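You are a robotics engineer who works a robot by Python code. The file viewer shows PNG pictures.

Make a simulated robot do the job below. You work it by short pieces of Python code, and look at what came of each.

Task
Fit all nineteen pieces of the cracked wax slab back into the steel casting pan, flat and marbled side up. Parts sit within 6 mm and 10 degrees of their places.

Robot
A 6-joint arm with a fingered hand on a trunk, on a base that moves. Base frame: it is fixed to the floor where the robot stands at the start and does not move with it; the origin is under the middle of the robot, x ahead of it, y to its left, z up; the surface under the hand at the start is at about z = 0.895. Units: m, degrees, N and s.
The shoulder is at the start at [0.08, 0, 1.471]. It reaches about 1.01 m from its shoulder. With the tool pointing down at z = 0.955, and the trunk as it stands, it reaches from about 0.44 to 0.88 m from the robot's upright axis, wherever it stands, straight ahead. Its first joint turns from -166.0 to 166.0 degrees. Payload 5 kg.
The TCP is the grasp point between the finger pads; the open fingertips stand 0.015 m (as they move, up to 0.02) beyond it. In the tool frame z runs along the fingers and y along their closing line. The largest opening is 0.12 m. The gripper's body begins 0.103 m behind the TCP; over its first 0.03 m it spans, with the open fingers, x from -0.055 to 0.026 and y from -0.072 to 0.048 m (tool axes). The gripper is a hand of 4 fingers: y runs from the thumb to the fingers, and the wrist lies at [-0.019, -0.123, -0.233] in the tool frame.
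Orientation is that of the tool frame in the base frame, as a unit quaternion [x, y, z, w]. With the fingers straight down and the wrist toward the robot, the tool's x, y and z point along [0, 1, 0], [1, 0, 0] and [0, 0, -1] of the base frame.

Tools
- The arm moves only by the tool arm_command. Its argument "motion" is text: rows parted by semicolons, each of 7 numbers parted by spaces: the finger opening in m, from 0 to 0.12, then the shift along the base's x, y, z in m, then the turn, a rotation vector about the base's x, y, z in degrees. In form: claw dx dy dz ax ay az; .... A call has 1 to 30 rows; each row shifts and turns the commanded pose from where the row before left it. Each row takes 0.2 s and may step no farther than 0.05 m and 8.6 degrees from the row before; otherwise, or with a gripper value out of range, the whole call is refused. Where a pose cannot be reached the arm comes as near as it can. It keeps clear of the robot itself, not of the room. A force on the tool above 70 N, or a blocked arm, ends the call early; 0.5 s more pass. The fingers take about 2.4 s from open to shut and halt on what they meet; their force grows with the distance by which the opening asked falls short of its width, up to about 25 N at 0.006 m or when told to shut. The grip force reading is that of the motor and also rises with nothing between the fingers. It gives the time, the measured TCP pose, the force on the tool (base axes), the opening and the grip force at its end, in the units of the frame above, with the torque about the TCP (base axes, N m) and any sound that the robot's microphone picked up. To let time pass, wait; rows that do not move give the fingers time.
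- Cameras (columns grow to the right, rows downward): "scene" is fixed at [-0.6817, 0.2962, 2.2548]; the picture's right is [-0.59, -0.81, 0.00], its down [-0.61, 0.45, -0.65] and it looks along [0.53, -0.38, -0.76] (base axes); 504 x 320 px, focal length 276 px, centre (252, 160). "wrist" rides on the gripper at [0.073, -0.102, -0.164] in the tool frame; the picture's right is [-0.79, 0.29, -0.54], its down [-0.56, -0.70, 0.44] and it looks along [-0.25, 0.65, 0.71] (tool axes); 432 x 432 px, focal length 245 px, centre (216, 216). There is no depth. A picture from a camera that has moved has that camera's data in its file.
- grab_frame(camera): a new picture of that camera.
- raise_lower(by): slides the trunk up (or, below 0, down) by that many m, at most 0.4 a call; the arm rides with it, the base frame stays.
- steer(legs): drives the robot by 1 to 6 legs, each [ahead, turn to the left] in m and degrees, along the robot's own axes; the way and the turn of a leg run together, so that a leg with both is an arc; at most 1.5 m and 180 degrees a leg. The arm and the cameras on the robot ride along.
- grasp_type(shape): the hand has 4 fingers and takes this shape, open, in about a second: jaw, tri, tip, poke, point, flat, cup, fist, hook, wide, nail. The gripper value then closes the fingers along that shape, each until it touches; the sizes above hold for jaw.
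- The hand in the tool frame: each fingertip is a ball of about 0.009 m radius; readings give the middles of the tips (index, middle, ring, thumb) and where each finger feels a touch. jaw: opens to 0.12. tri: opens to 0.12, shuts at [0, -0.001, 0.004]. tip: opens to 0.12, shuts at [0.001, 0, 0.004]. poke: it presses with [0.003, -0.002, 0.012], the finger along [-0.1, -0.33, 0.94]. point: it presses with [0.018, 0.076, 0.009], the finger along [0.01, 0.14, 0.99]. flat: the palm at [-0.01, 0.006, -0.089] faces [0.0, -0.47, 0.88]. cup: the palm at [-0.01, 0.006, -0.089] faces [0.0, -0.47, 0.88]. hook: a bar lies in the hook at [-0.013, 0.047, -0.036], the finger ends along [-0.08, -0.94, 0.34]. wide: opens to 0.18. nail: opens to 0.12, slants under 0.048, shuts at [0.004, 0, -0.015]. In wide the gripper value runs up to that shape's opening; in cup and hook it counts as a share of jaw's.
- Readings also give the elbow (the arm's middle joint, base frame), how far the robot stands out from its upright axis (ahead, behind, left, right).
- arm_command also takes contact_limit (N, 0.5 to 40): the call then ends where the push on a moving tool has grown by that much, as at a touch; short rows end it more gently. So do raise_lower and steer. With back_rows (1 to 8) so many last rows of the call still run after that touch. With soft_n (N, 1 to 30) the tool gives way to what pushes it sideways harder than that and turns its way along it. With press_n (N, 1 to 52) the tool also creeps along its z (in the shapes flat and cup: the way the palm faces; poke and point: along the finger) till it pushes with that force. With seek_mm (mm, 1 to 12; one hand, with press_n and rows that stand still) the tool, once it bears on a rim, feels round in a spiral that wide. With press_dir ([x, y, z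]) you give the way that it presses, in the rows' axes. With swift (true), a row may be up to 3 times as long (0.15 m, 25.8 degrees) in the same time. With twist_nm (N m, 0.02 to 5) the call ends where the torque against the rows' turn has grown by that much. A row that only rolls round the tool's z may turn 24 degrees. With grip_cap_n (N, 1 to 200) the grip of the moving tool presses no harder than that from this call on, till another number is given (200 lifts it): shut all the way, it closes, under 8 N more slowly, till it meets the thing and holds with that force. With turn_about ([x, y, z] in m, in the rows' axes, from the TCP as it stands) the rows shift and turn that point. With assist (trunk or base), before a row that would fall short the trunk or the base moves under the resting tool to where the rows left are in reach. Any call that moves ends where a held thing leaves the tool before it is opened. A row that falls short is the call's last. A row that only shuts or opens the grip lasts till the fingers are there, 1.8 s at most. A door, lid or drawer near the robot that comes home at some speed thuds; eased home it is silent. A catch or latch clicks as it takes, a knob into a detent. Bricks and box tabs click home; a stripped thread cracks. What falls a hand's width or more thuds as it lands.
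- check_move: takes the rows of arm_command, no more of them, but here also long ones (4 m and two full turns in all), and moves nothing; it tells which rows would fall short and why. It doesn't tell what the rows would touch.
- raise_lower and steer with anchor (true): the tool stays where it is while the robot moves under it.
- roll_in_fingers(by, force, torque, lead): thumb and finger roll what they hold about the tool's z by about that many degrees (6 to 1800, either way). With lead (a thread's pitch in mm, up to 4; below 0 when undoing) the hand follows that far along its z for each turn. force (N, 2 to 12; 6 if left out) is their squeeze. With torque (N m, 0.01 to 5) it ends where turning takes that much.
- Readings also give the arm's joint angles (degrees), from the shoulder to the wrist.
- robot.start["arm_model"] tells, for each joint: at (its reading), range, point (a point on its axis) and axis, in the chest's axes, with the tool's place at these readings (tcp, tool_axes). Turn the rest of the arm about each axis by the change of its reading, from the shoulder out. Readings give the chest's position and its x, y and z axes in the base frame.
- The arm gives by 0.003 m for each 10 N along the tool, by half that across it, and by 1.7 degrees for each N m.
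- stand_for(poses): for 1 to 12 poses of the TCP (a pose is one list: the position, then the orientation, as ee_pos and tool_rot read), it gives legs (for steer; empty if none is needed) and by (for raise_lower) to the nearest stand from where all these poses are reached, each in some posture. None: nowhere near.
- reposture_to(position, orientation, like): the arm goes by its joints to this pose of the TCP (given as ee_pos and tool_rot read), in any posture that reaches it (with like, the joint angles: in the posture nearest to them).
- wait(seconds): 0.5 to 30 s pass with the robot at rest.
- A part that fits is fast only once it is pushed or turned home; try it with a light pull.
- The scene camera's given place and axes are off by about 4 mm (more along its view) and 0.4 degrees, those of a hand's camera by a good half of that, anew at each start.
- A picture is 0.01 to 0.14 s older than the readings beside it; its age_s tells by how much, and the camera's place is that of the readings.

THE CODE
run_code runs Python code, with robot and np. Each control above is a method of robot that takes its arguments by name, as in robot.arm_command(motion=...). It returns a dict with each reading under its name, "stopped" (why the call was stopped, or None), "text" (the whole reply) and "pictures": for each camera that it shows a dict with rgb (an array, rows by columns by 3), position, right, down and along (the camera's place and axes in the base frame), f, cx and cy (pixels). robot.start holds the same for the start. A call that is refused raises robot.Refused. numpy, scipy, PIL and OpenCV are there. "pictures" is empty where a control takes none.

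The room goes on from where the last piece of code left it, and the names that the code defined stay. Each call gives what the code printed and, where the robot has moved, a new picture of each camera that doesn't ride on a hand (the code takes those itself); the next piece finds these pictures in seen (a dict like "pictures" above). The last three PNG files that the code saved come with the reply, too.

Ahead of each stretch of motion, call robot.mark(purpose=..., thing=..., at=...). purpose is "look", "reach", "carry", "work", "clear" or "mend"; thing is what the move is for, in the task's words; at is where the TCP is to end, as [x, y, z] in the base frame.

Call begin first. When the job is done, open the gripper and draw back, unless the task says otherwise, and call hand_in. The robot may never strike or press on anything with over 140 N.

Request:
begin()

```text
The code runs in /workdir/runs/start0.
time_s: 0.0
ee_pos: [0.6765, -0.2309, 1.1616]
tool_rot: [0.708, 0.707, 0.0, 0.0]
force: [-0.1, -0.1, -0.3]
torque: [-0.01, 0.01, 0.0]
gripper_width: 0.1196
grip_force: 0.0
shape: jaw
fingertips: [[0.0081, 0.0683, 0.0043], [-0.0137, 0.0692, 0.0047], [-0.0356, 0.0695, 0.0002], [0.0004, -0.0699, 0.0019]]
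joint angles: [27.9, 37.3, 0.0, 100.2, 16.8, -103.3, -18.9]
elbow: [0.3257, -0.131, 1.1713]
trunk travel left (down, up): [-0.75, 0.09]
robot x, y, heading: [0.0042, 0.0008, 0.0]
stands out: [0.768, 0.296, 0.338, 0.338]
chest position: [-0.0007, 0.0002, 1.4711]
chest axes: [[1.0, 0.0, -0.0001], [0.0, 1.0, 0.0001], [0.0001, -0.0001, 1.0]]
at 0 s; pictures: scene
```

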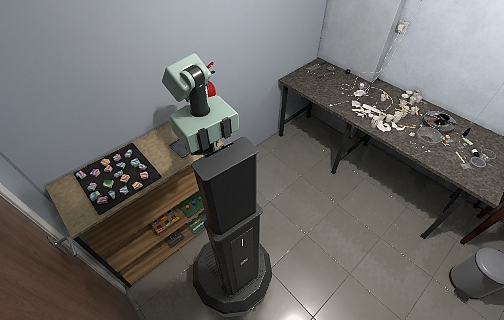

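```python
from PIL import Image
import cv2, json
print(robot.start.keys())
print(robot.start['arm_model'])
s=robot.grab_frame(camera='scene'); print(s.keys()); print(s['text'])
w=robot.grab_frame(camera='wrist'); print(w['text'])
S=s['pictures']['scene']; W=w['pictures']['wrist']
print({k:v for k,v in W.items() if k!='rgb'})
Image.fromarray(S['rgb']).crop((30,60,260,260)).resize((1380,1200),Image.LANCZOS).save('s.png')
Image.fromarray(W['rgb']).resize((1296,1296),Image.LANCZOS).save('w.png')
```

```text
dict_keys(['stopped', 'text', 'time_s', 'ee_pos', 'tool_rot', 'force', 'torque', 'gripper_width', 'grip_force', 'shape', 'fingertips', 'joint angles', 'elbow', 'trunk travel left (down, up)', 'robot x, y, heading', 'stands out', 'chest position', 'chest axes', 'pictures', 'arm_model'])
{'at': [27.85, 37.28, 0.0, 100.25, 16.77, -103.3, -18.95], 'range': [[-164.0, 164.0], [-66.0, 124.0], [0.0, 0.0], [2.0, 147.0], [-164.0, 164.0], [-115.0, 115.0], [-172.0, 172.0]], 'point': [[0.0798, 0.0001, 0.1051], [0.0799, 0.0001, 0.0001], [0.1453, -0.0344, -0.0971], [0.3251, -0.1295, -0.3004], [0.4153, -0.1771, -0.2463], [0.5533, -0.25, -0.0758], [0.5954, -0.2501, -0.1317]], 'axis': [[0.0001, -0.0001, -1.0], [-0.4672, -0.8841, 0.0], [0.0, 0.0, 0.0], [-0.4672, -0.8841, 0.0], [0.5969, -0.3154, 0.7377], [-0.2591, -0.946, -0.1948], [0.6017, -0.0004, -0.7987]], 'slides': [False, False, False, False, False, False, False], 'tcp': [0.6761, -0.2307, -0.3088], 'tool_axes': [[-0.0002, 1.0, -0.0007], [1.0, 0.0002, -0.0002], [-0.0002, -0.0007, -1.0]]}
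dict_keys(['stopped', 'text', 'taken', 'pictures'])
taken
taken
{'position': array([ 0.5752, -0.1573,  1.326 ]), 'right': array([ 0.2876, -0.7906,  0.5406]), 'down': array([-0.7017, -0.5582, -0.4428]), 'along': array([ 0.6518, -0.252 , -0.7153]), 'f': 245.0, 'cx': 216.0, 'cy': 216.0, 'age_s': 0.104}
at 0 s; pictures: s.png, w.png
```

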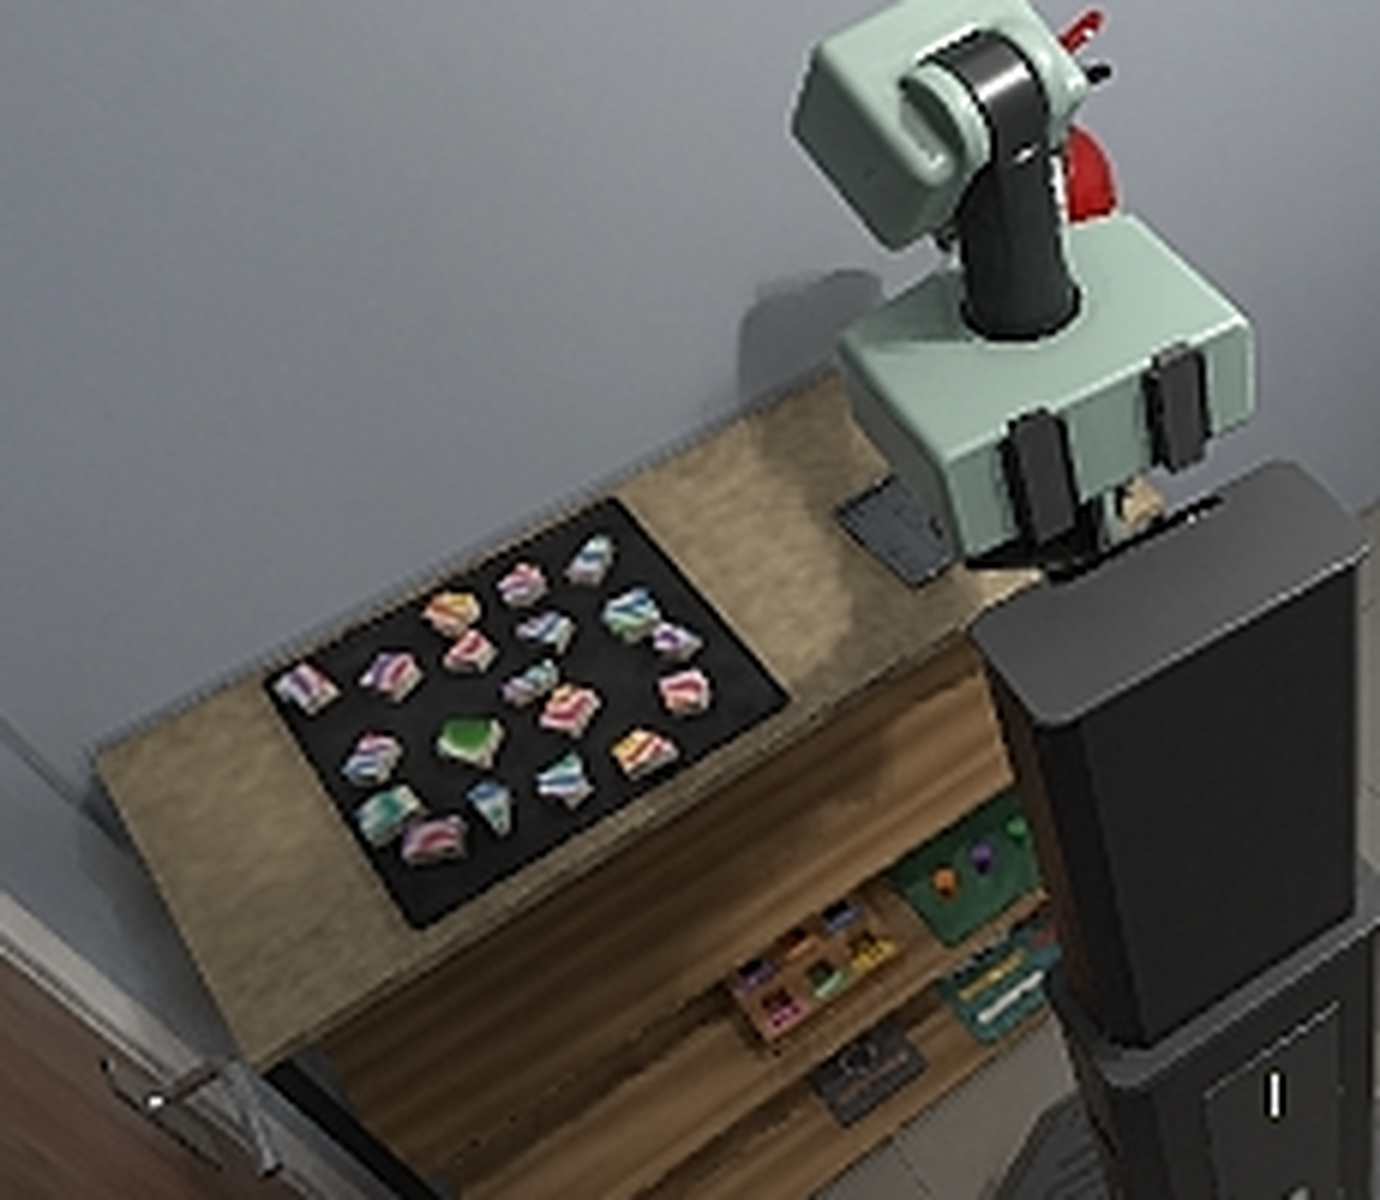

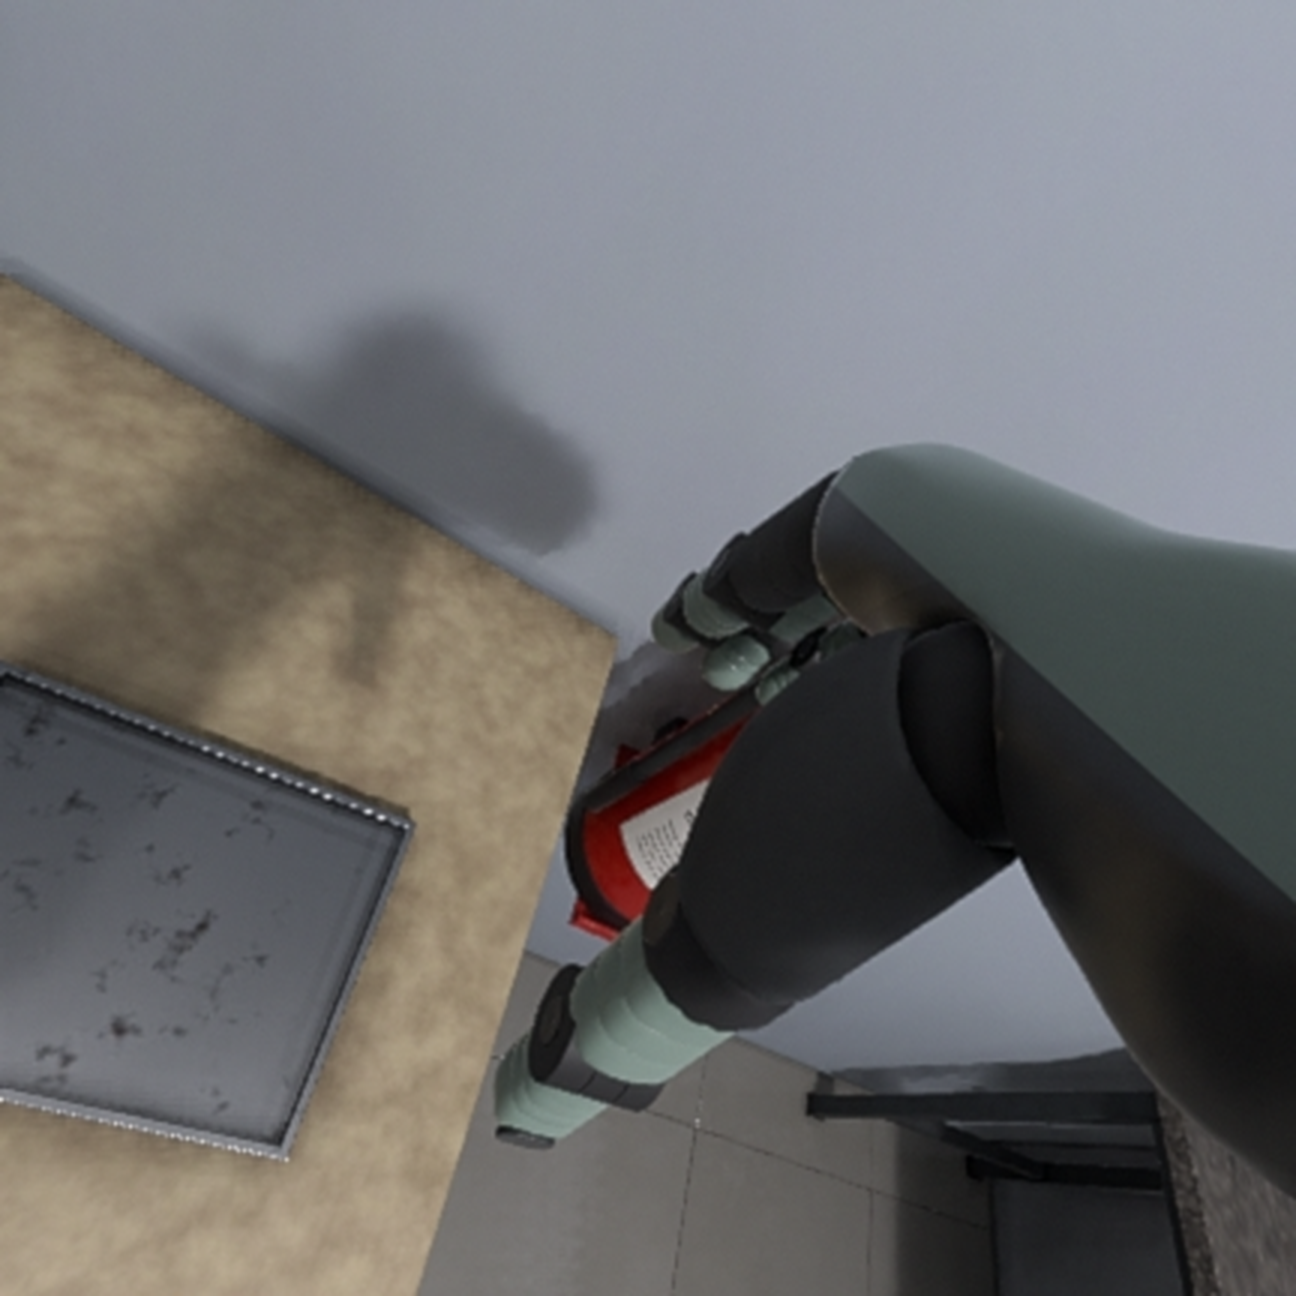

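```python
from scipy.spatial.transform import Rotation as Rot
import pickle, os
def ray(P,u,v):
    d=P['along']+P['right']*(u-P['cx'])/P['f']+P['down']*(v-P['cy'])/P['f']
    return d
def hit(P,u,v,z):
    d=ray(P,u,v); t=(z-P['position'][2])/d[2]
    return P['position']+t*d
def proj(P,X):
    X=np.asarray(X,float); d=X-P['position']
    zc=d@P['along']
    return np.stack([P['cx']+P['f']*(d@P['right'])/zc,P['cy']+P['f']*(d@P['down'])/zc],-1)
def ortho(P,z,x0,x1,y0,y1,res,interp=cv2.INTER_CUBIC,rgb=None):
    # image: up = +x, left = +y
    xs=np.arange(x1,x0,-res); ys=np.arange(y1,y0,-res)
    X,Y=np.meshgrid(xs,ys,indexing='ij')
    pts=np.stack([X,Y,np.full_like(X,z)],-1)
    uv=proj(P,pts).astype(np.float32)
    bad=((pts-P['position'])@P['along'])<=0.01
    uv[bad]=-100
    return cv2.remap(P['rgb'] if rgb is None else rgb,uv[...,0]-0.5,uv[...,1]-0.5,interp)
def grid(img,x0,x1,y0,y1,res,step=0.1):
    img=img.copy()
    for x in np.arange(np.ceil(x0/step)*step,x1,step):
        r=int(round((x1-x)/res)); cv2.line(img,(0,r),(12,r),(255,255,0),1); cv2.putText(img,'%.2f'%x,(14,r+4),0,0.45,(255,255,0),1)
    for y in np.arange(np.ceil(y0/step)*step,y1,step):
        c=int(round((y1-y)/res)); cv2.line(img,(c,0),(c,12),(255,255,0),1); cv2.putText(img,'%.2f'%y,(c-15,26),0,0.45,(255,255,0),1)
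    return img
print({k:v for k,v in S.items() if k!='rgb'})
B=(0.3,1.1,-0.4,1.3,0.001)
Image.fromarray(grid(ortho(S,0.895,*B),*B)).save('s.png')
B=(0.3,1.1,-0.4,0.4,0.001)
Image.fromarray(grid(ortho(W,0.895,*B),*B)).save('w.png')
```

```text
{'position': array([-0.6817,  0.2962,  2.2548]), 'right': array([-0.5885, -0.8085,  0.    ]), 'down': array([-0.6125,  0.4459, -0.6527]), 'along': array([ 0.5277, -0.3842, -0.7576]), 'f': 275.7, 'cx': 252.0, 'cy': 160.0, 'age_s': 0.087}
at 0 s; pictures: s.png, w.png
```

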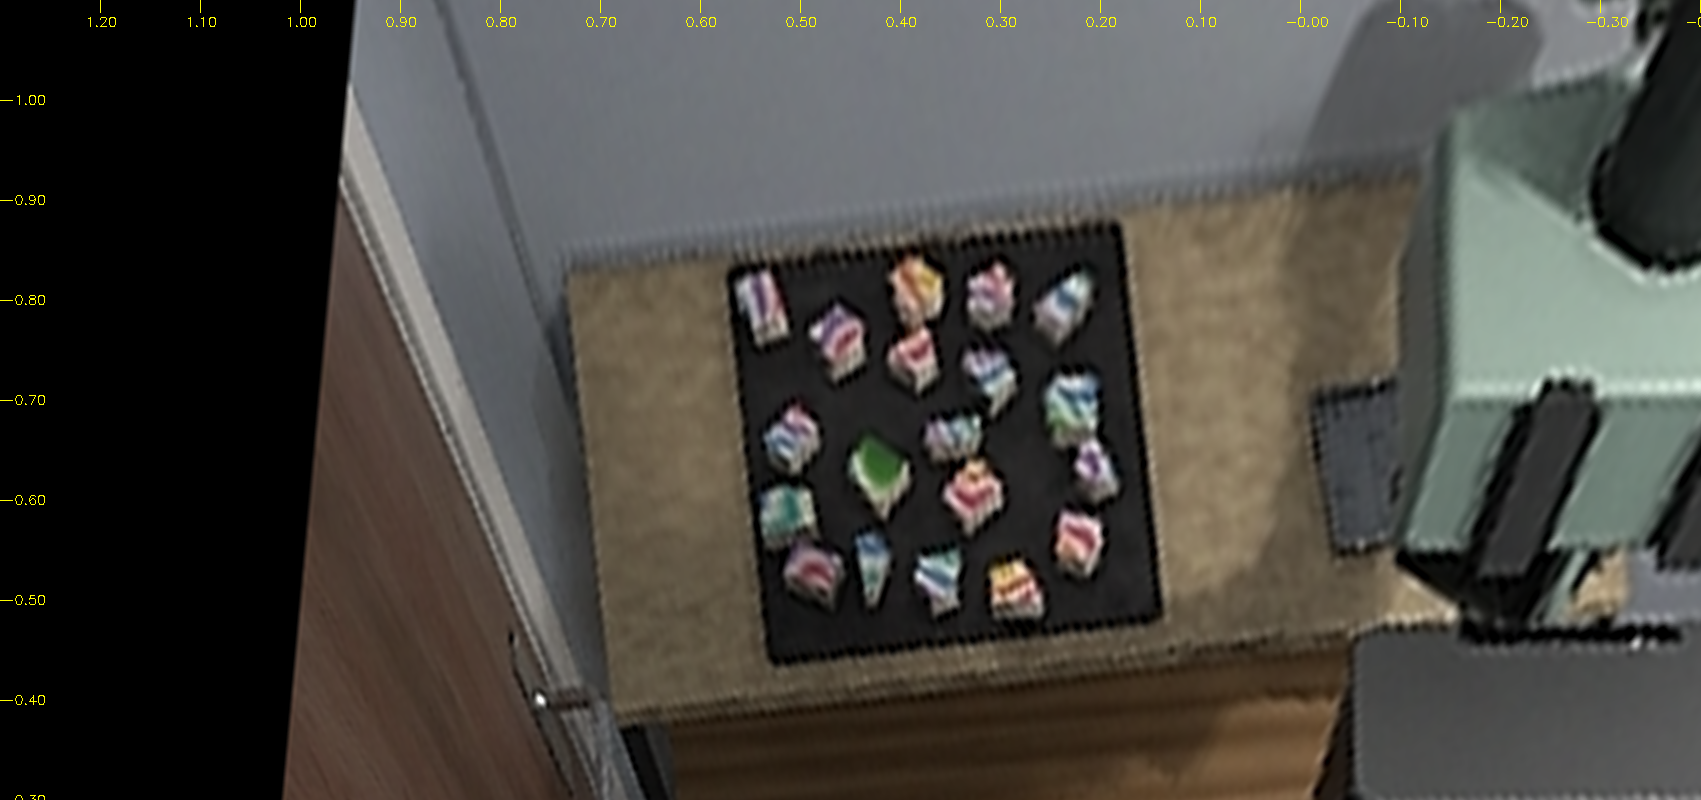

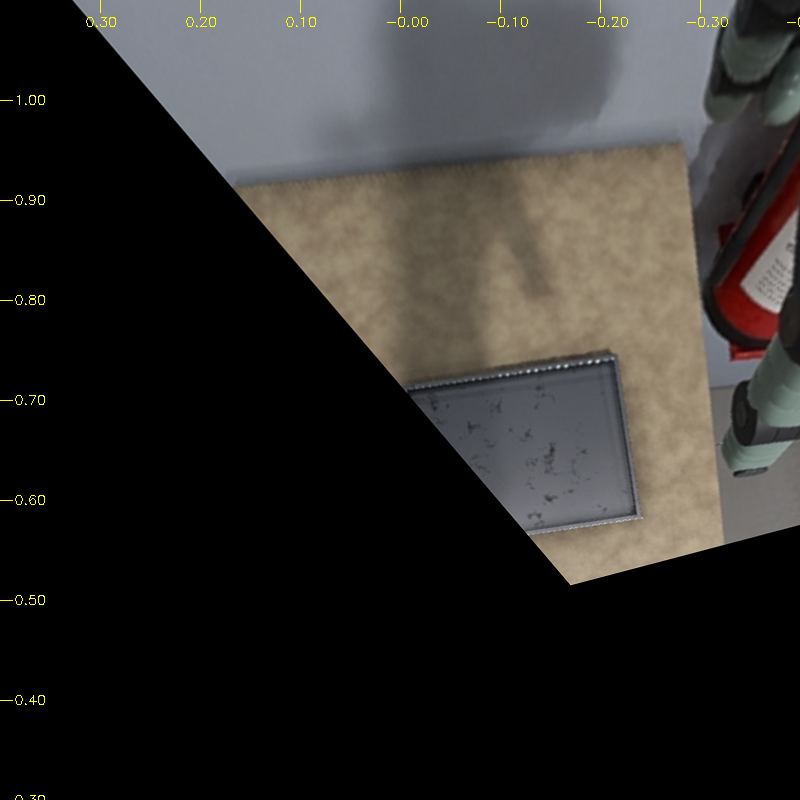

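```python
lib = r'''
import numpy as np, cv2
from scipy.spatial.transform import Rotation as Rot
AM=robot.start['arm_model']
JP=np.array(AM['point']); JA=np.array(AM['axis']); J0=np.array(AM['at']); JR=np.array(AM['range'])
T0=np.array(AM['tcp']); R0=np.array(AM['tool_axes']).T
IDX=[0,1,3,4,5,6]
def rodr(a,th):
    a=a/np.linalg.norm(a); K=np.array([[0,-a[2],a[1]],[a[2],0,-a[0]],[-a[1],a[0],0]])
    return np.eye(3)+np.sin(th)*K+(1-np.cos(th))*K@K
def fk(q,full=False):
    R=np.eye(3); t=np.zeros(3); pts=[]; axs=[]
    for i in IDX:
        pts.append(R@JP[i]+t); axs.append(R@JA[i])
        Ri=rodr(JA[i],np.radians(q[i]-J0[i])); ti=JP[i]-Ri@JP[i]
        t=R@ti+t; R=R@Ri
    p=R@T0+t; Rt=R@R0
    return (p,Rt,np.array(pts),np.array(axs)) if full else (p,Rt)
def ik(p,Rt,q0,it=60):
    q=np.array(q0,float)
    for k in range(it):
        pc,Rc,pts,axs=fk(q,True)
        e=np.r_[p-pc,0.3*Rot.from_matrix(Rt@Rc.T).as_rotvec()]
        if np.linalg.norm(e)<2e-4: break
        J=np.vstack([np.cross(axs,pc-pts).T,0.3*axs.T])
        dq=np.linalg.solve(J.T@J+1e-4*np.eye(6),J.T@e)
        m=np.abs(dq).max()
        if m>0.35: dq*=0.35/m
        q[IDX]+=np.degrees(dq)
        q=np.clip(q,JR[:,0],JR[:,1])
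    return q,np.linalg.norm(e)
RD=np.array([[0,1,0],[1,0,0],[0,0,-1.]]).T
def Rz(a): return Rot.from_euler('z',a,degrees=True).as_matrix()
def Rdown(yaw): return Rz(yaw)@RD
def to_chest(p,R,base,zc):
    B=Rz(base[2]); return B.T@(np.asarray(p)-np.array([base[0],base[1],zc])),B.T@R
'''
exec(lib)
def yawrange(p,base,zc):
    out=[]
    rad=np.degrees(np.arctan2(p[1]-base[1],p[0]-base[0]))
    q0=np.array([-rad+base[2],50,0,60,0,-60,0.])
    pc,Rc=to_chest(p,Rdown(rad),base,zc)
    q,e=ik(pc,Rc,q0)
    if e>1e-3: return None
    res=[]
    for sg in (-1,1):
        qq=q.copy(); last=0; ez=9
        for d in range(5,185,5):
            pc,Rc=to_chest(p,Rdown(rad+sg*d),base,zc)
            q2,e=ik(pc,Rc,qq)
            if e>1e-3 or np.abs(q2-qq).max()>35: break
            qq=q2; last=d; ez=min(ez,fk(qq,True)[2][2][2]+zc)
        res.append((round(rad+sg*last),round(ez,2)))
    return res
for base in [(0,0,0),(0.06,0.2,0),(0.06,0.15,0)]:
  for zc in [1.56,1.471,1.37]:
    print(base,zc)
    for p in [(0.80,0.54),(0.8,0.3),(0.51,0.285),(0.53,0.485),(0.66,0.35),(0.58,-0.05),(0.65,-0.12),(0.72,-0.2)]:
        print('   ',p,yawrange([*p,0.92],base,zc))
```

```text
(0, 0, 0) 1.56
    (0.8, 0.54) None
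    (0.8, 0.3) None
    (0.51, 0.285) [(-131, np.float64(1.15)), (179, np.float64(1.15))]
    (0.53, 0.485) [(-33, np.float64(1.2)), (107, np.float64(1.2))]
    (0.66, 0.35) [(-37, np.float64(1.21)), (83, np.float64(1.21))]
    (0.58, -0.05) [(-170, np.float64(1.15)), (165, np.float64(1.15))]
    (0.65, -0.12) [(-125, np.float64(1.17)), (85, np.float64(1.17))]
    (0.72, -0.2) [(-91, np.float64(1.21)), (39, np.float64(1.21))]
(0, 0, 0) 1.471
    (0.8, 0.54) None
    (0.8, 0.3) [(-19, np.float64(1.22)), (46, np.float64(1.22))]
    (0.51, 0.285) [(-66, np.float64(1.07)), (144, np.float64(1.07))]
    (0.53, 0.485) [(-53, np.float64(1.11)), (127, np.float64(1.11))]
    (0.66, 0.35) [(-62, np.float64(1.12)), (108, np.float64(1.12))]
    (0.58, -0.05) [(-100, np.float64(1.06)), (100, np.float64(1.07))]
    (0.65, -0.12) [(-155, np.float64(1.08)), (115, np.float64(1.08))]
    (0.72, -0.2) [(-116, np.float64(1.12)), (59, np.float64(1.12))]
(0, 0, 0) 1.37
    (0.8, 0.54) None
    (0.8, 0.3) [(-39, np.float64(1.11)), (71, np.float64(1.11))]
    (0.51, 0.285) [(-41, np.float64(0.97)), (109, np.float64(0.97))]
    (0.53, 0.485) [(-73, np.float64(1.03)), (147, np.float64(1.03))]
    (0.66, 0.35) [(-82, np.float64(1.03)), (123, np.float64(1.04))]
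    (0.58, -0.05) [(-75, np.float64(0.97)), (70, np.float64(0.97))]
    (0.65, -0.12) [(-95, np.float64(0.99)), (85, np.float64(0.99))]
    (0.72, -0.2) [(-131, np.float64(1.03)), (79, np.float64(1.03))]
(0.06, 0.2, 0) 1.56
    (0.8, 0.54) [(-5, np.float64(1.28)), (40, np.float64(1.29))]
    (0.8, 0.3) [(-67, np.float64(1.21)), (68, np.float64(1.21))]
    (0.51, 0.285) [(-94, np.float64(1.15)), (126, np.float64(1.15))]
    (0.53, 0.485) [(-99, np.float64(1.15)), (206, np.float64(1.15))]
    (0.66, 0.35) [(-121, np.float64(1.16)), (139, np.float64(1.16))]
    (0.58, -0.05) [(-196, np.float64(1.15)), (139, np.float64(1.15))]
    (0.65, -0.12) [(-138, np.float64(1.17)), (57, np.float64(1.18))]
    (0.72, -0.2) [(-91, np.float64(1.24)), (4, np.float64(1.24))]
(0.06, 0.2, 0) 1.471
    (0.8, 0.54) [(-35, np.float64(1.17)), (75, np.float64(1.17))]
    (0.8, 0.3) [(-87, np.float64(1.12)), (88, np.float64(1.12))]
    (0.51, 0.285) [(-69, np.float64(1.06)), (96, np.float64(1.06))]
    (0.53, 0.485) [(-59, np.float64(1.06)), (136, np.float64(1.06))]
    (0.66, 0.35) [(-86, np.float64(1.07)), (139, np.float64(1.07))]
    (0.58, -0.05) [(-126, np.float64(1.07)), (74, np.float64(1.07))]
    (0.65, -0.12) [(-163, np.float64(1.09)), (82, np.float64(1.09))]
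    (0.72, -0.2) [(-116, np.float64(1.14)), (29, np.float64(1.14))]
(0.06, 0.2, 0) 1.37
    (0.8, 0.54) [(-55, np.float64(1.08)), (90, np.float64(1.08))]
    (0.8, 0.3) [(-107, np.float64(1.03)), (108, np.float64(1.03))]
    (0.51, 0.285) [(-44, np.float64(0.96)), (71, np.float64(0.96))]
    (0.53, 0.485) [(-34, np.float64(0.97)), (106, np.float64(0.97))]
    (0.66, 0.35) [(-61, np.float64(0.98)), (99, np.float64(0.98))]
    (0.58, -0.05) [(-101, np.float64(0.97)), (44, np.float64(0.97))]
    (0.65, -0.12) [(-118, np.float64(1.0)), (72, np.float64(1.0))]
    (0.72, -0.2) [(-131, np.float64(1.05)), (44, np.float64(1.05))]
(0.06, 0.15, 0) 1.56
    (0.8, 0.54) None
    (0.8, 0.3) [(-59, np.float64(1.21)), (66, np.float64(1.22))]
    (0.51, 0.285) [(-88, np.float64(1.15)), (137, np.float64(1.15))]
    (0.53, 0.485) [(-125, np.float64(1.15)), (190, np.float64(1.15))]
    (0.66, 0.35) [(-107, np.float64(1.16)), (133, np.float64(1.16))]
    (0.58, -0.05) [(-161, np.float64(1.15)), (144, np.float64(1.15))]
    (0.65, -0.12) [(-145, np.float64(1.17)), (70, np.float64(1.17))]
    (0.72, -0.2) [(-103, np.float64(1.21)), (22, np.float64(1.22))]
(0.06, 0.15, 0) 1.471
    (0.8, 0.54) [(-17, np.float64(1.2)), (63, np.float64(1.2))]
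    (0.8, 0.3) [(-79, np.float64(1.12)), (86, np.float64(1.12))]
    (0.51, 0.285) [(-63, np.float64(1.06)), (107, np.float64(1.06))]
    (0.53, 0.485) [(-60, np.float64(1.07)), (150, np.float64(1.07))]
    (0.66, 0.35) [(-87, np.float64(1.07)), (188, np.float64(1.08))]
    (0.58, -0.05) [(-116, np.float64(1.06)), (74, np.float64(1.06))]
    (0.65, -0.12) [(-180, np.float64(1.08)), (105, np.float64(1.08))]
    (0.72, -0.2) [(-123, np.float64(1.12)), (42, np.float64(1.13))]
(0.06, 0.15, 0) 1.37
    (0.8, 0.54) [(-37, np.float64(1.1)), (83, np.float64(1.1))]
    (0.8, 0.3) [(-99, np.float64(1.03)), (106, np.float64(1.04))]
    (0.51, 0.285) [(-38, np.float64(0.96)), (82, np.float64(0.96))]
    (0.53, 0.485) [(-30, np.float64(0.97)), (120, np.float64(0.97))]
    (0.66, 0.35) [(-57, np.float64(0.98)), (108, np.float64(0.99))]
    (0.58, -0.05) [(-91, np.float64(0.97)), (49, np.float64(0.97))]
    (0.65, -0.12) [(-110, np.float64(0.99)), (65, np.float64(0.99))]
    (0.72, -0.2) [(-143, np.float64(1.03)), (62, np.float64(1.04))]
at 0 s; pictures: none, as the robot has not moved
```

```python
st=robot.start
Rt0=Rot.from_quat(st['tool_rot']).as_matrix(); p0=np.array(st['ee_pos'])
CAMP=Rt0.T@(W['position']-p0); CAMR=Rt0.T@np.stack([W['right'],W['down'],W['along']],1)
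print(CAMP,CAMR.T)
def cam_from(p,R):
    M=R@CAMR
    return dict(position=p+R@CAMP,right=M[:,0],down=M[:,1],along=M[:,2],f=245.,cx=216.,cy=216.)
def lookpose(c,yaw,uv):
    d=CAMR@np.array([(uv[0]-216)/245,(uv[1]-216)/245,1]); d/=np.linalg.norm(d)
    R=Rdown(yaw); dw=R@d
    ax=np.cross(dw,[0,0,-1]); an=np.arccos(-dw[2])
    R=Rot.from_rotvec(ax/np.linalg.norm(ax)*an).as_matrix()@R
    return np.array(c)-R@CAMP,R
hm=np.full((432,432),255,np.uint8)
cv2.fillPoly(hm,[np.array([(432,175),(305,140),(210,200),(215,235),(222,280),(160,355),(160,388),(260,350),(340,290),(400,432),(432,432)])],0)
B=(0.3,1.1,-0.4,0.8,0.002)
base_img=ortho(S,0.895,*B)
cands=[((0.62,-0.08,1.22),0,(110,190)),((0.55,0.27,1.21),15,(110,190)),((0.72,0.27,1.21),15,(110,190)),((0.70,0.45,1.21),25,(110,190)),((0.54,0.46,1.21),25,(110,190))]
tiles=[]
for c,yaw,uv in cands:
    p,R=lookpose(c,yaw,uv); C=cam_from(p,R)
    m=ortho(C,0.91,*B,interp=cv2.INTER_NEAREST,rgb=hm)
    t=(base_img*(0.35+0.65*(m[...,None]>0))).astype(np.uint8); tiles.append(t)
    for zc in (1.471,1.56):
        pc,Rc=to_chest(p,R,(0,0,0),zc); q,e=ik(pc,Rc,[-yaw,50,0,60,0,-60,0])
        pts=fk(q,True)[2]
        print(c,zc,p.round(3),q.round(0),round(e,4),'wrist',(pts[4]+[0,0,zc]).round(2))
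    tips=np.array(st['fingertips']); print('   tips',(p+tips@R.T).round(3).tolist())
tiles.append(np.zeros_like(tiles[0]))
Image.fromarray(np.vstack([np.hstack(tiles[:3]),np.hstack(tiles[3:])])).save('s.png')
```

```text
[ 0.07345675 -0.10140393 -0.1644    ] [[-0.79019271  0.28871717 -0.5406    ]
 [-0.55919124 -0.70091032  0.4428    ]
 [-0.25107848  0.65215553  0.7153    ]]
(0.62, -0.08, 1.22) 1.471 [ 0.617 -0.179  1.039] [  16.   36.    0.   83.   -7. -114.  -22.] 0.0 wrist [ 0.64 -0.16  1.3 ]
(0.62, -0.08, 1.22) 1.56 [ 0.617 -0.179  1.039] [  16.   32.    0.   75.   -7. -102.  -20.] 0.0 wrist [ 0.64 -0.16  1.3 ]
   tips [[0.672, -0.175, 0.997], [0.673, -0.196, 0.999], [0.677, -0.218, 1.005], [0.558, -0.176, 1.076]]
(0.55, 0.27, 1.21) 1.471 [0.573 0.173 1.029] [ -21.   31.    0.   91.   -9. -115.   -1.] 0.0298 wrist [0.59 0.2  1.29]
(0.55, 0.27, 1.21) 1.56 [0.573 0.173 1.029] [ -21.   27.    0.   83.   -8. -107.    1.] 0.0 wrist [0.59 0.2  1.29]
   tips [[0.624, 0.192, 0.987], [0.631, 0.171, 0.989], [0.64, 0.152, 0.995], [0.515, 0.161, 1.066]]
(0.72, 0.27, 1.21) 1.471 [0.743 0.173 1.029] [-16.  59.   0.  36.  -8. -92.  -2.] 0.0 wrist [0.76 0.2  1.29]
(0.72, 0.27, 1.21) 1.56 [0.743 0.173 1.029] [-16.  69.   0.   2.  -8. -66.   2.] 0.0109 wrist [0.75 0.19 1.3 ]
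   tips [[0.794, 0.192, 0.987], [0.801, 0.171, 0.989], [0.81, 0.152, 0.995], [0.685, 0.161, 1.066]]
(0.7, 0.45, 1.21) 1.471 [0.74  0.359 1.029] [-30.  63.   0.  29.  -8. -88.   2.] 0.0423 wrist [0.71 0.36 1.3 ]
(0.7, 0.45, 1.21) 1.56 [0.74  0.359 1.029] [-30.  61.   0.  22.  -7. -79.   3.] 0.0697 wrist [0.69 0.35 1.31]
   tips [[0.787, 0.386, 0.987], [0.797, 0.367, 0.989], [0.809, 0.349, 0.995], [0.684, 0.336, 1.066]]
(0.54, 0.46, 1.21) 1.471 [0.58  0.369 1.029] [ -37.   45.    0.   64.   -9. -108.    7.] 0.0 wrist [0.6  0.4  1.29]
(0.54, 0.46, 1.21) 1.56 [0.58  0.369 1.029] [-37.  43.   0.  53.  -8. -95.   9.] 0.0001 wrist [0.6  0.4  1.29]
   tips [[0.627, 0.396, 0.987], [0.637, 0.377, 0.989], [0.649, 0.359, 0.995], [0.524, 0.346, 1.066]]
at 0 s; pictures: s.png
```

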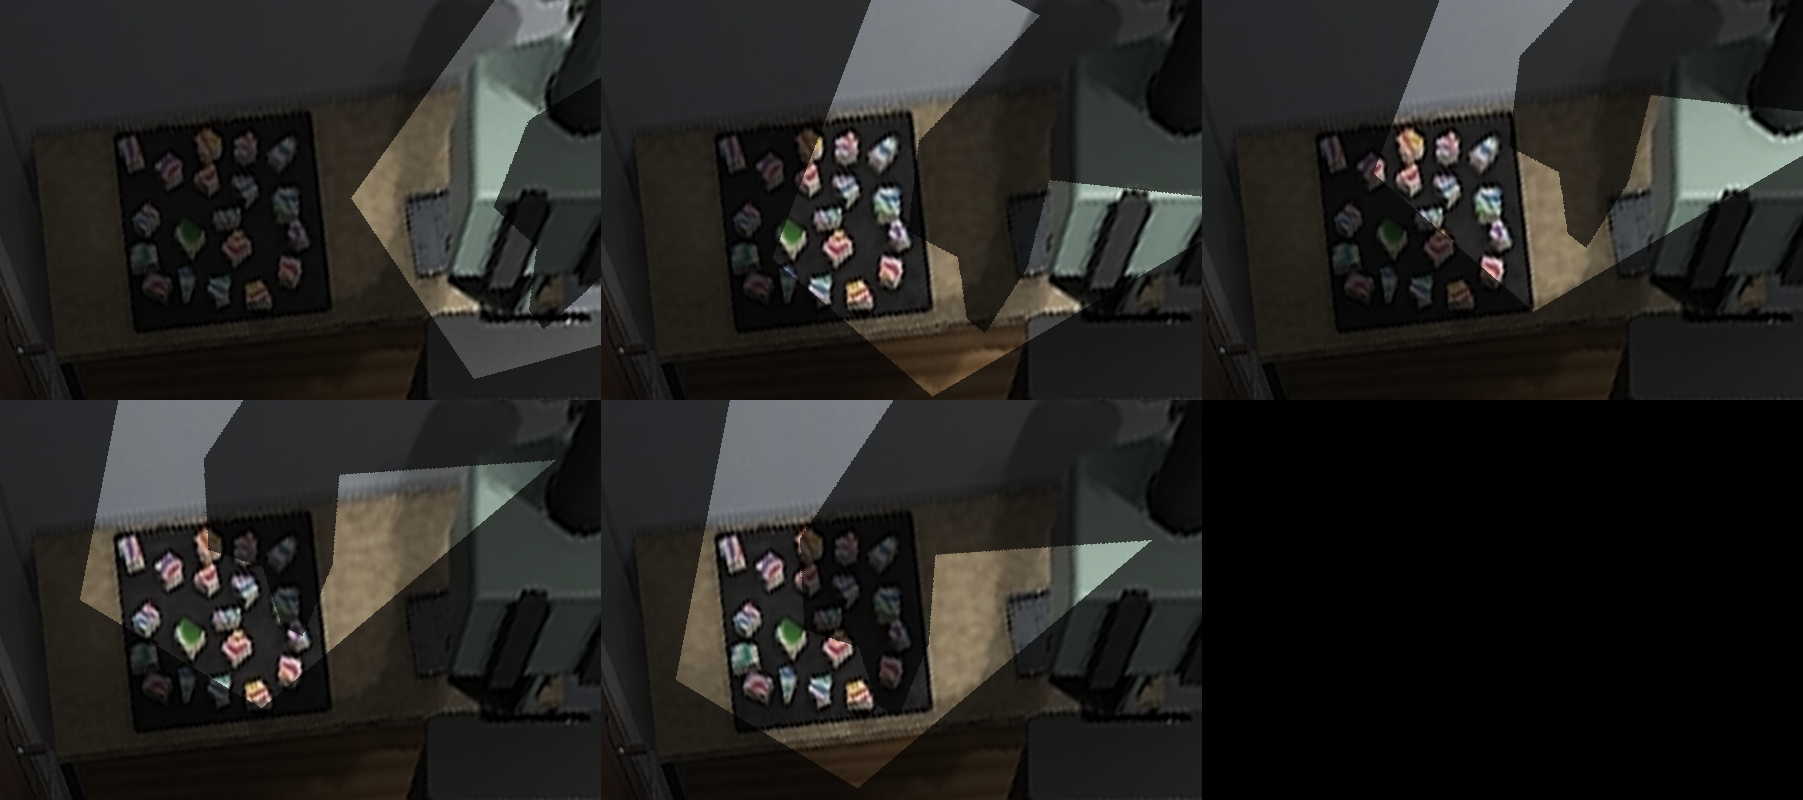

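```python
im=Image.fromarray(S['rgb']).crop((40,130,320,320)).resize((1680,1140),Image.LANCZOS)
a=np.array(im).astype(float); a=(255*(a/255)**0.6).astype(np.uint8).copy()
def dr(pts,col):
    uv=(proj(S,pts)-[40,130])*6
    cv2.polylines(a,[uv.astype(np.int32)],False,col,1)
th=np.linspace(0,2*np.pi,60)
dr(np.c_[0.338*np.cos(th),0.338*np.sin(th),0*th],(255,255,0))
dr(np.c_[0.3*np.cos(th),0.3*np.sin(th),0*th+0.15],(0,255,255))
for z in (0,0.895): dr(np.array([[0.373,0.685,z],[0.49,-0.32,z]]),(255,0,0))
dr(np.array([[0.373,0.685,0],[0.373,0.685,0.895]]),(255,0,0))
Image.fromarray(a).save('s.png')
```

```text
at 0 s; pictures: s.png
```

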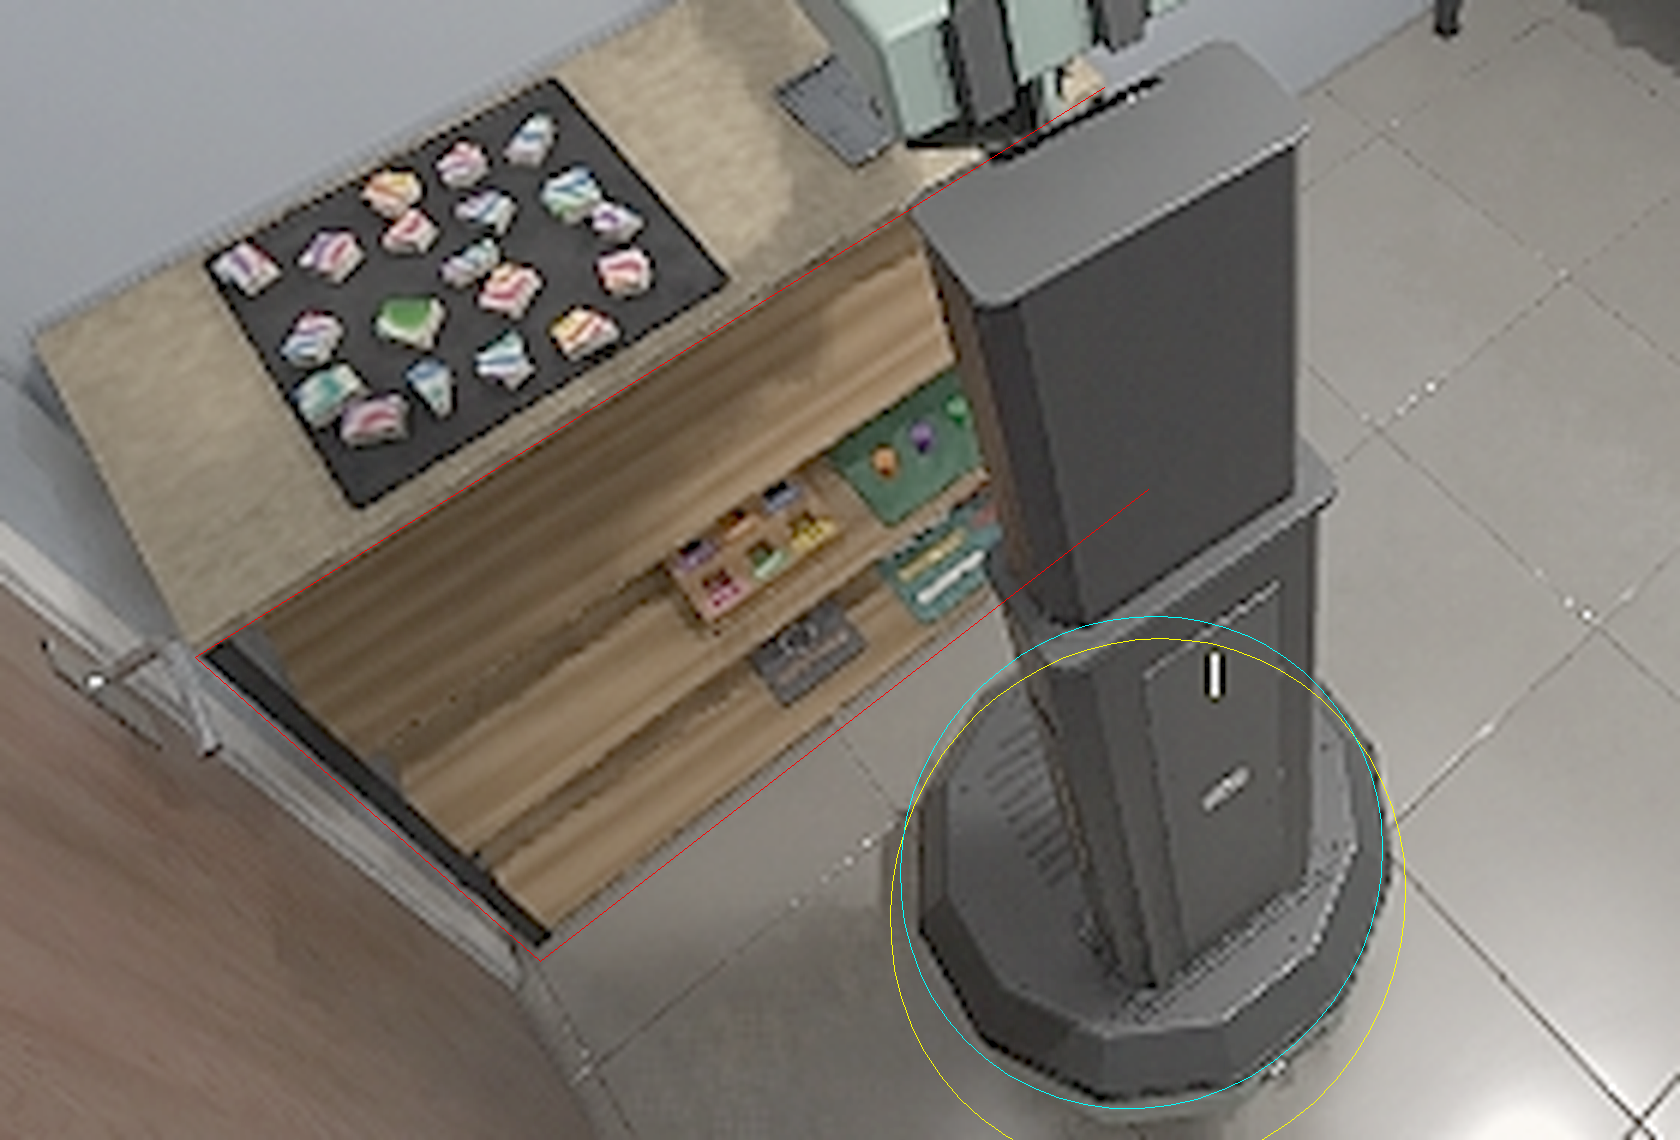

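```python
robot.mark(purpose='reach',thing='wax pieces on the mat',at=[0.647,0.528,1.16])
r=robot.steer(legs=[[-0.14,0],[0.24,55]])
print(r['text'])
w=robot.grab_frame(camera='wrist'); W1=w['pictures']['wrist']
Image.fromarray(W1['rgb']).resize((1296,1296),Image.LANCZOS).save('w.png')
```

```text
time_s: 4.7
ee_pos: [0.6458, 0.5262, 1.1616]
tool_rot: [0.303, 0.953, 0.0, 0.0]
force: [0.2, 0.1, -0.2]
torque: [0.01, -0.03, 0.02]
gripper_width: 0.1196
grip_force: 0.1
shape: jaw
fingertips: [[0.0081, 0.0683, 0.0043], [-0.0137, 0.0692, 0.0047], [-0.0356, 0.0695, 0.0002], [0.0004, -0.0699, 0.0019]]
joint angles: [27.8, 37.3, 0.0, 100.3, 16.8, -103.3, -18.9]
elbow: [0.36, 0.2976, 1.17]
trunk travel left (down, up): [-0.75, 0.09]
robot x, y, heading: [0.068, 0.1065, 55.1]
stands out: [0.769, 0.296, 0.338, 0.338]
chest position: [0.0672, 0.1078, 1.4702]
chest axes: [[0.5762, 0.8173, -0.0005], [-0.8173, 0.5762, -0.0001], [0.0002, 0.0005, 1.0]]
at 5 s; pictures: scene, w.png
```

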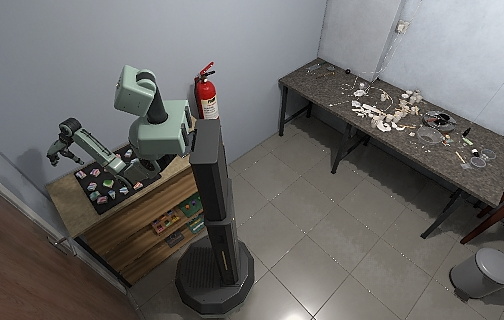

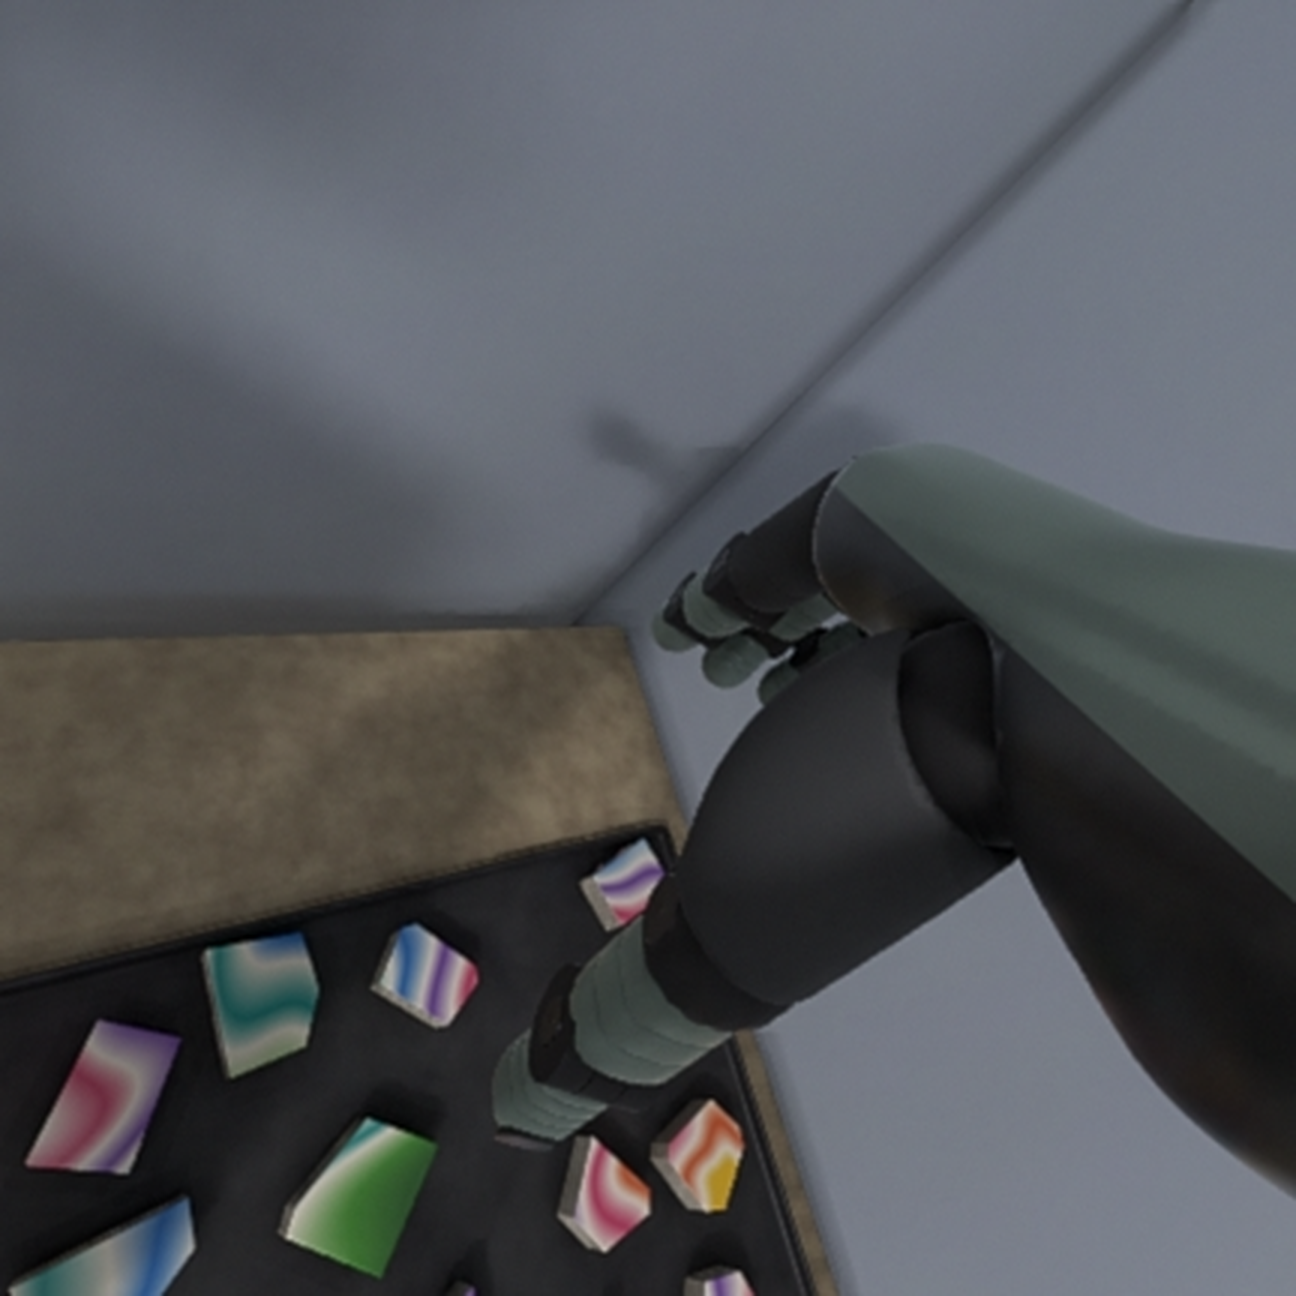

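```python
from scipy.spatial.transform import Slerp
class St: pass
G=St(); G.last=r; G.p=np.array(r['ee_pos']); G.R=Rot.from_quat(r['tool_rot']).as_matrix(); G.g=0.12
G.R=Rdown(np.degrees(np.arctan2(G.R[1,1],G.R[0,1])))
PICS=[]
def add_pic(P,rd,tag):
    P=dict(P); P['tag']=tag; P['ee']=np.array(rd['ee_pos']); P['q']=np.array(rd['tool_rot']); P['width']=rd['gripper_width']; P['shape']=rd['shape']; P['tips']=np.array(rd['fingertips'])
    M=np.stack([P['right'],P['down'],P['along']],1); u,s_,vt=np.linalg.svd(M); M=u@vt
    P['Rt']=M@CAMR.T
    PICS.append(P); return P
def snap(tag,n=4):
    ims=[]
    for i in range(n):
        P=robot.grab_frame(camera='wrist')['pictures']['wrist']; ims.append(P['rgb'].astype(np.float32))
    P=dict(P); P['rgb']=np.clip(np.mean(ims[1:] if n>1 else ims,0)+0.5,0,255).astype(np.uint8); P['noise']=float(np.std(ims[-1]-ims[-2])) if n>1 else 0
    return add_pic(P,G.last,tag)
add_pic(W,robot.start,'start'); add_pic(W1,r,'drive')
def rows_to(poses,p=None,R=None):
    p=G.p if p is None else p; R=G.R if R is None else R
    rows=[]
    for (pp,RR,g) in poses:
        d=np.round(pp-p,5); rv=np.round(Rot.from_matrix(RR@R.T).as_rotvec(degrees=True),3)
        rows.append('%.4f %.5f %.5f %.5f %.3f %.3f %.3f'%(g,*d,*rv))
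        p=p+d; R=Rot.from_rotvec(rv,degrees=True).as_matrix()@R
    return rows,p,R
def line(p1,R1,g=None,p0=None,R0_=None,vs=0.045,va=8.0,nmin=1):
    p0=G.p if p0 is None else p0; R0_=G.R if R0_ is None else R0_; g=G.g if g is None else g
    p1=np.array(p1,float); rv=Rot.from_matrix(R1@R0_.T).as_rotvec()
    n=max(nmin,int(np.ceil(np.linalg.norm(p1-p0)/vs)),int(np.ceil(np.degrees(np.linalg.norm(rv))/va)))
    return [(p0+(p1-p0)*k/n,Rot.from_rotvec(rv*k/n).as_matrix()@R0_,g) for k in range(1,n+1)]
def brief(r):
    R=Rot.from_quat(r['tool_rot']).as_matrix()
    return 't=%.1f pos=%s err=%s rerr=%s F=%s w=%.4f gf=%.1f stop=%s'%(r['time_s'],r['ee_pos'],np.round((np.array(r['ee_pos'])-G.p)*1000,1),Rot.from_matrix(R@G.R.T).as_rotvec(degrees=True).round(1),r['force'],r['gripper_width'],r['grip_force'],r['stopped'])
def run(poses,**kw):
    rows,p,R=rows_to(poses)
    r=robot.arm_command(motion='; '.join(rows),**kw)
    G.last=r; G.p=p; G.R=R; G.g=poses[-1][2]
    print(brief(r))
    return r
def basepose():
    r=G.last; A=np.array(r['chest axes']); c=r['chest position']
    return (c[0],c[1],np.degrees(np.arctan2(A[0,1],A[0,0]))),c[2]
def follow(poses,q=None,zc=None):
    b,z=basepose(); z=z if zc is None else zc
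    q=np.array(G.last['joint angles']) if q is None else q; worst=0; qs=[]
    for p,R,g in poses:
        q,e=ik(*to_chest(p,R,b,z),q); worst=max(worst,e); qs.append(q)
    return np.array(qs),worst
cands=[((0.57,0.46,1.19),30,(100,215)),((0.69,0.46,1.19),25,(110,190)),((0.71,0.28,1.19),15,(110,190)),((0.58,0.27,1.19),10,(90,235)),((0.63,-0.07,1.19),-10,(100,215))]
tiles=[]; pp,RR=G.p,G.R; allp=[]
for c,yaw,uv in cands:
    p,R=lookpose(c,yaw,uv); C=cam_from(p,R)
    m=ortho(C,0.91,*B,interp=cv2.INTER_NEAREST,rgb=hm)
    tiles.append((base_img*(0.35+0.65*(m[...,None]>0))).astype(np.uint8))
    allp+=line(p,R,p0=pp,R0_=RR); pp,RR=p,R
    qs,e=follow(allp); print(c,p.round(3),qs[-1].round(0),round(e,4),len(allp),(p+np.array(st['fingertips'])@R.T)[:,2].min().round(3))
tiles.append(np.zeros_like(tiles[0]))
Image.fromarray(np.vstack([np.hstack(tiles[:3]),np.hstack(tiles[3:])])).save('s.png')
print(robot.check_move(motion='; '.join(rows_to(allp)[0][:30]))['text'])
```

```text
(0.57, 0.46, 1.19) [0.63  0.386 1.007] [  31.   31.    0.   88.   -5. -109.  -11.] 0.0 5 0.97
(0.69, 0.46, 1.19) [0.73  0.369 1.009] [ 35.  49.   0.  55.  -7. -99. -10.] 0.0001 8 0.967
(0.71, 0.28, 1.19) [0.733 0.183 1.009] [  52.   43.    0.   65.   -7. -103.  -16.] 0.0001 13 0.967
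(0.58, 0.27, 1.19) [0.624 0.185 1.007] [  53.   22.    0.  103.   -3. -111.  -12.] 0.0001 16 0.975
(0.63, -0.07, 1.19) [ 0.628 -0.166  1.007] [  87.   39.    0.   74.   -2. -102.  -25.] 0.0001 24 0.97
every row is in reach
fingertips at the last pose, as now bent (base frame): [[0.685, -0.169, 0.971], [0.682, -0.191, 0.972], [0.682, -0.213, 0.979], [0.566, -0.153, 1.038]]
at 5 s; pictures: scene, s.png
```

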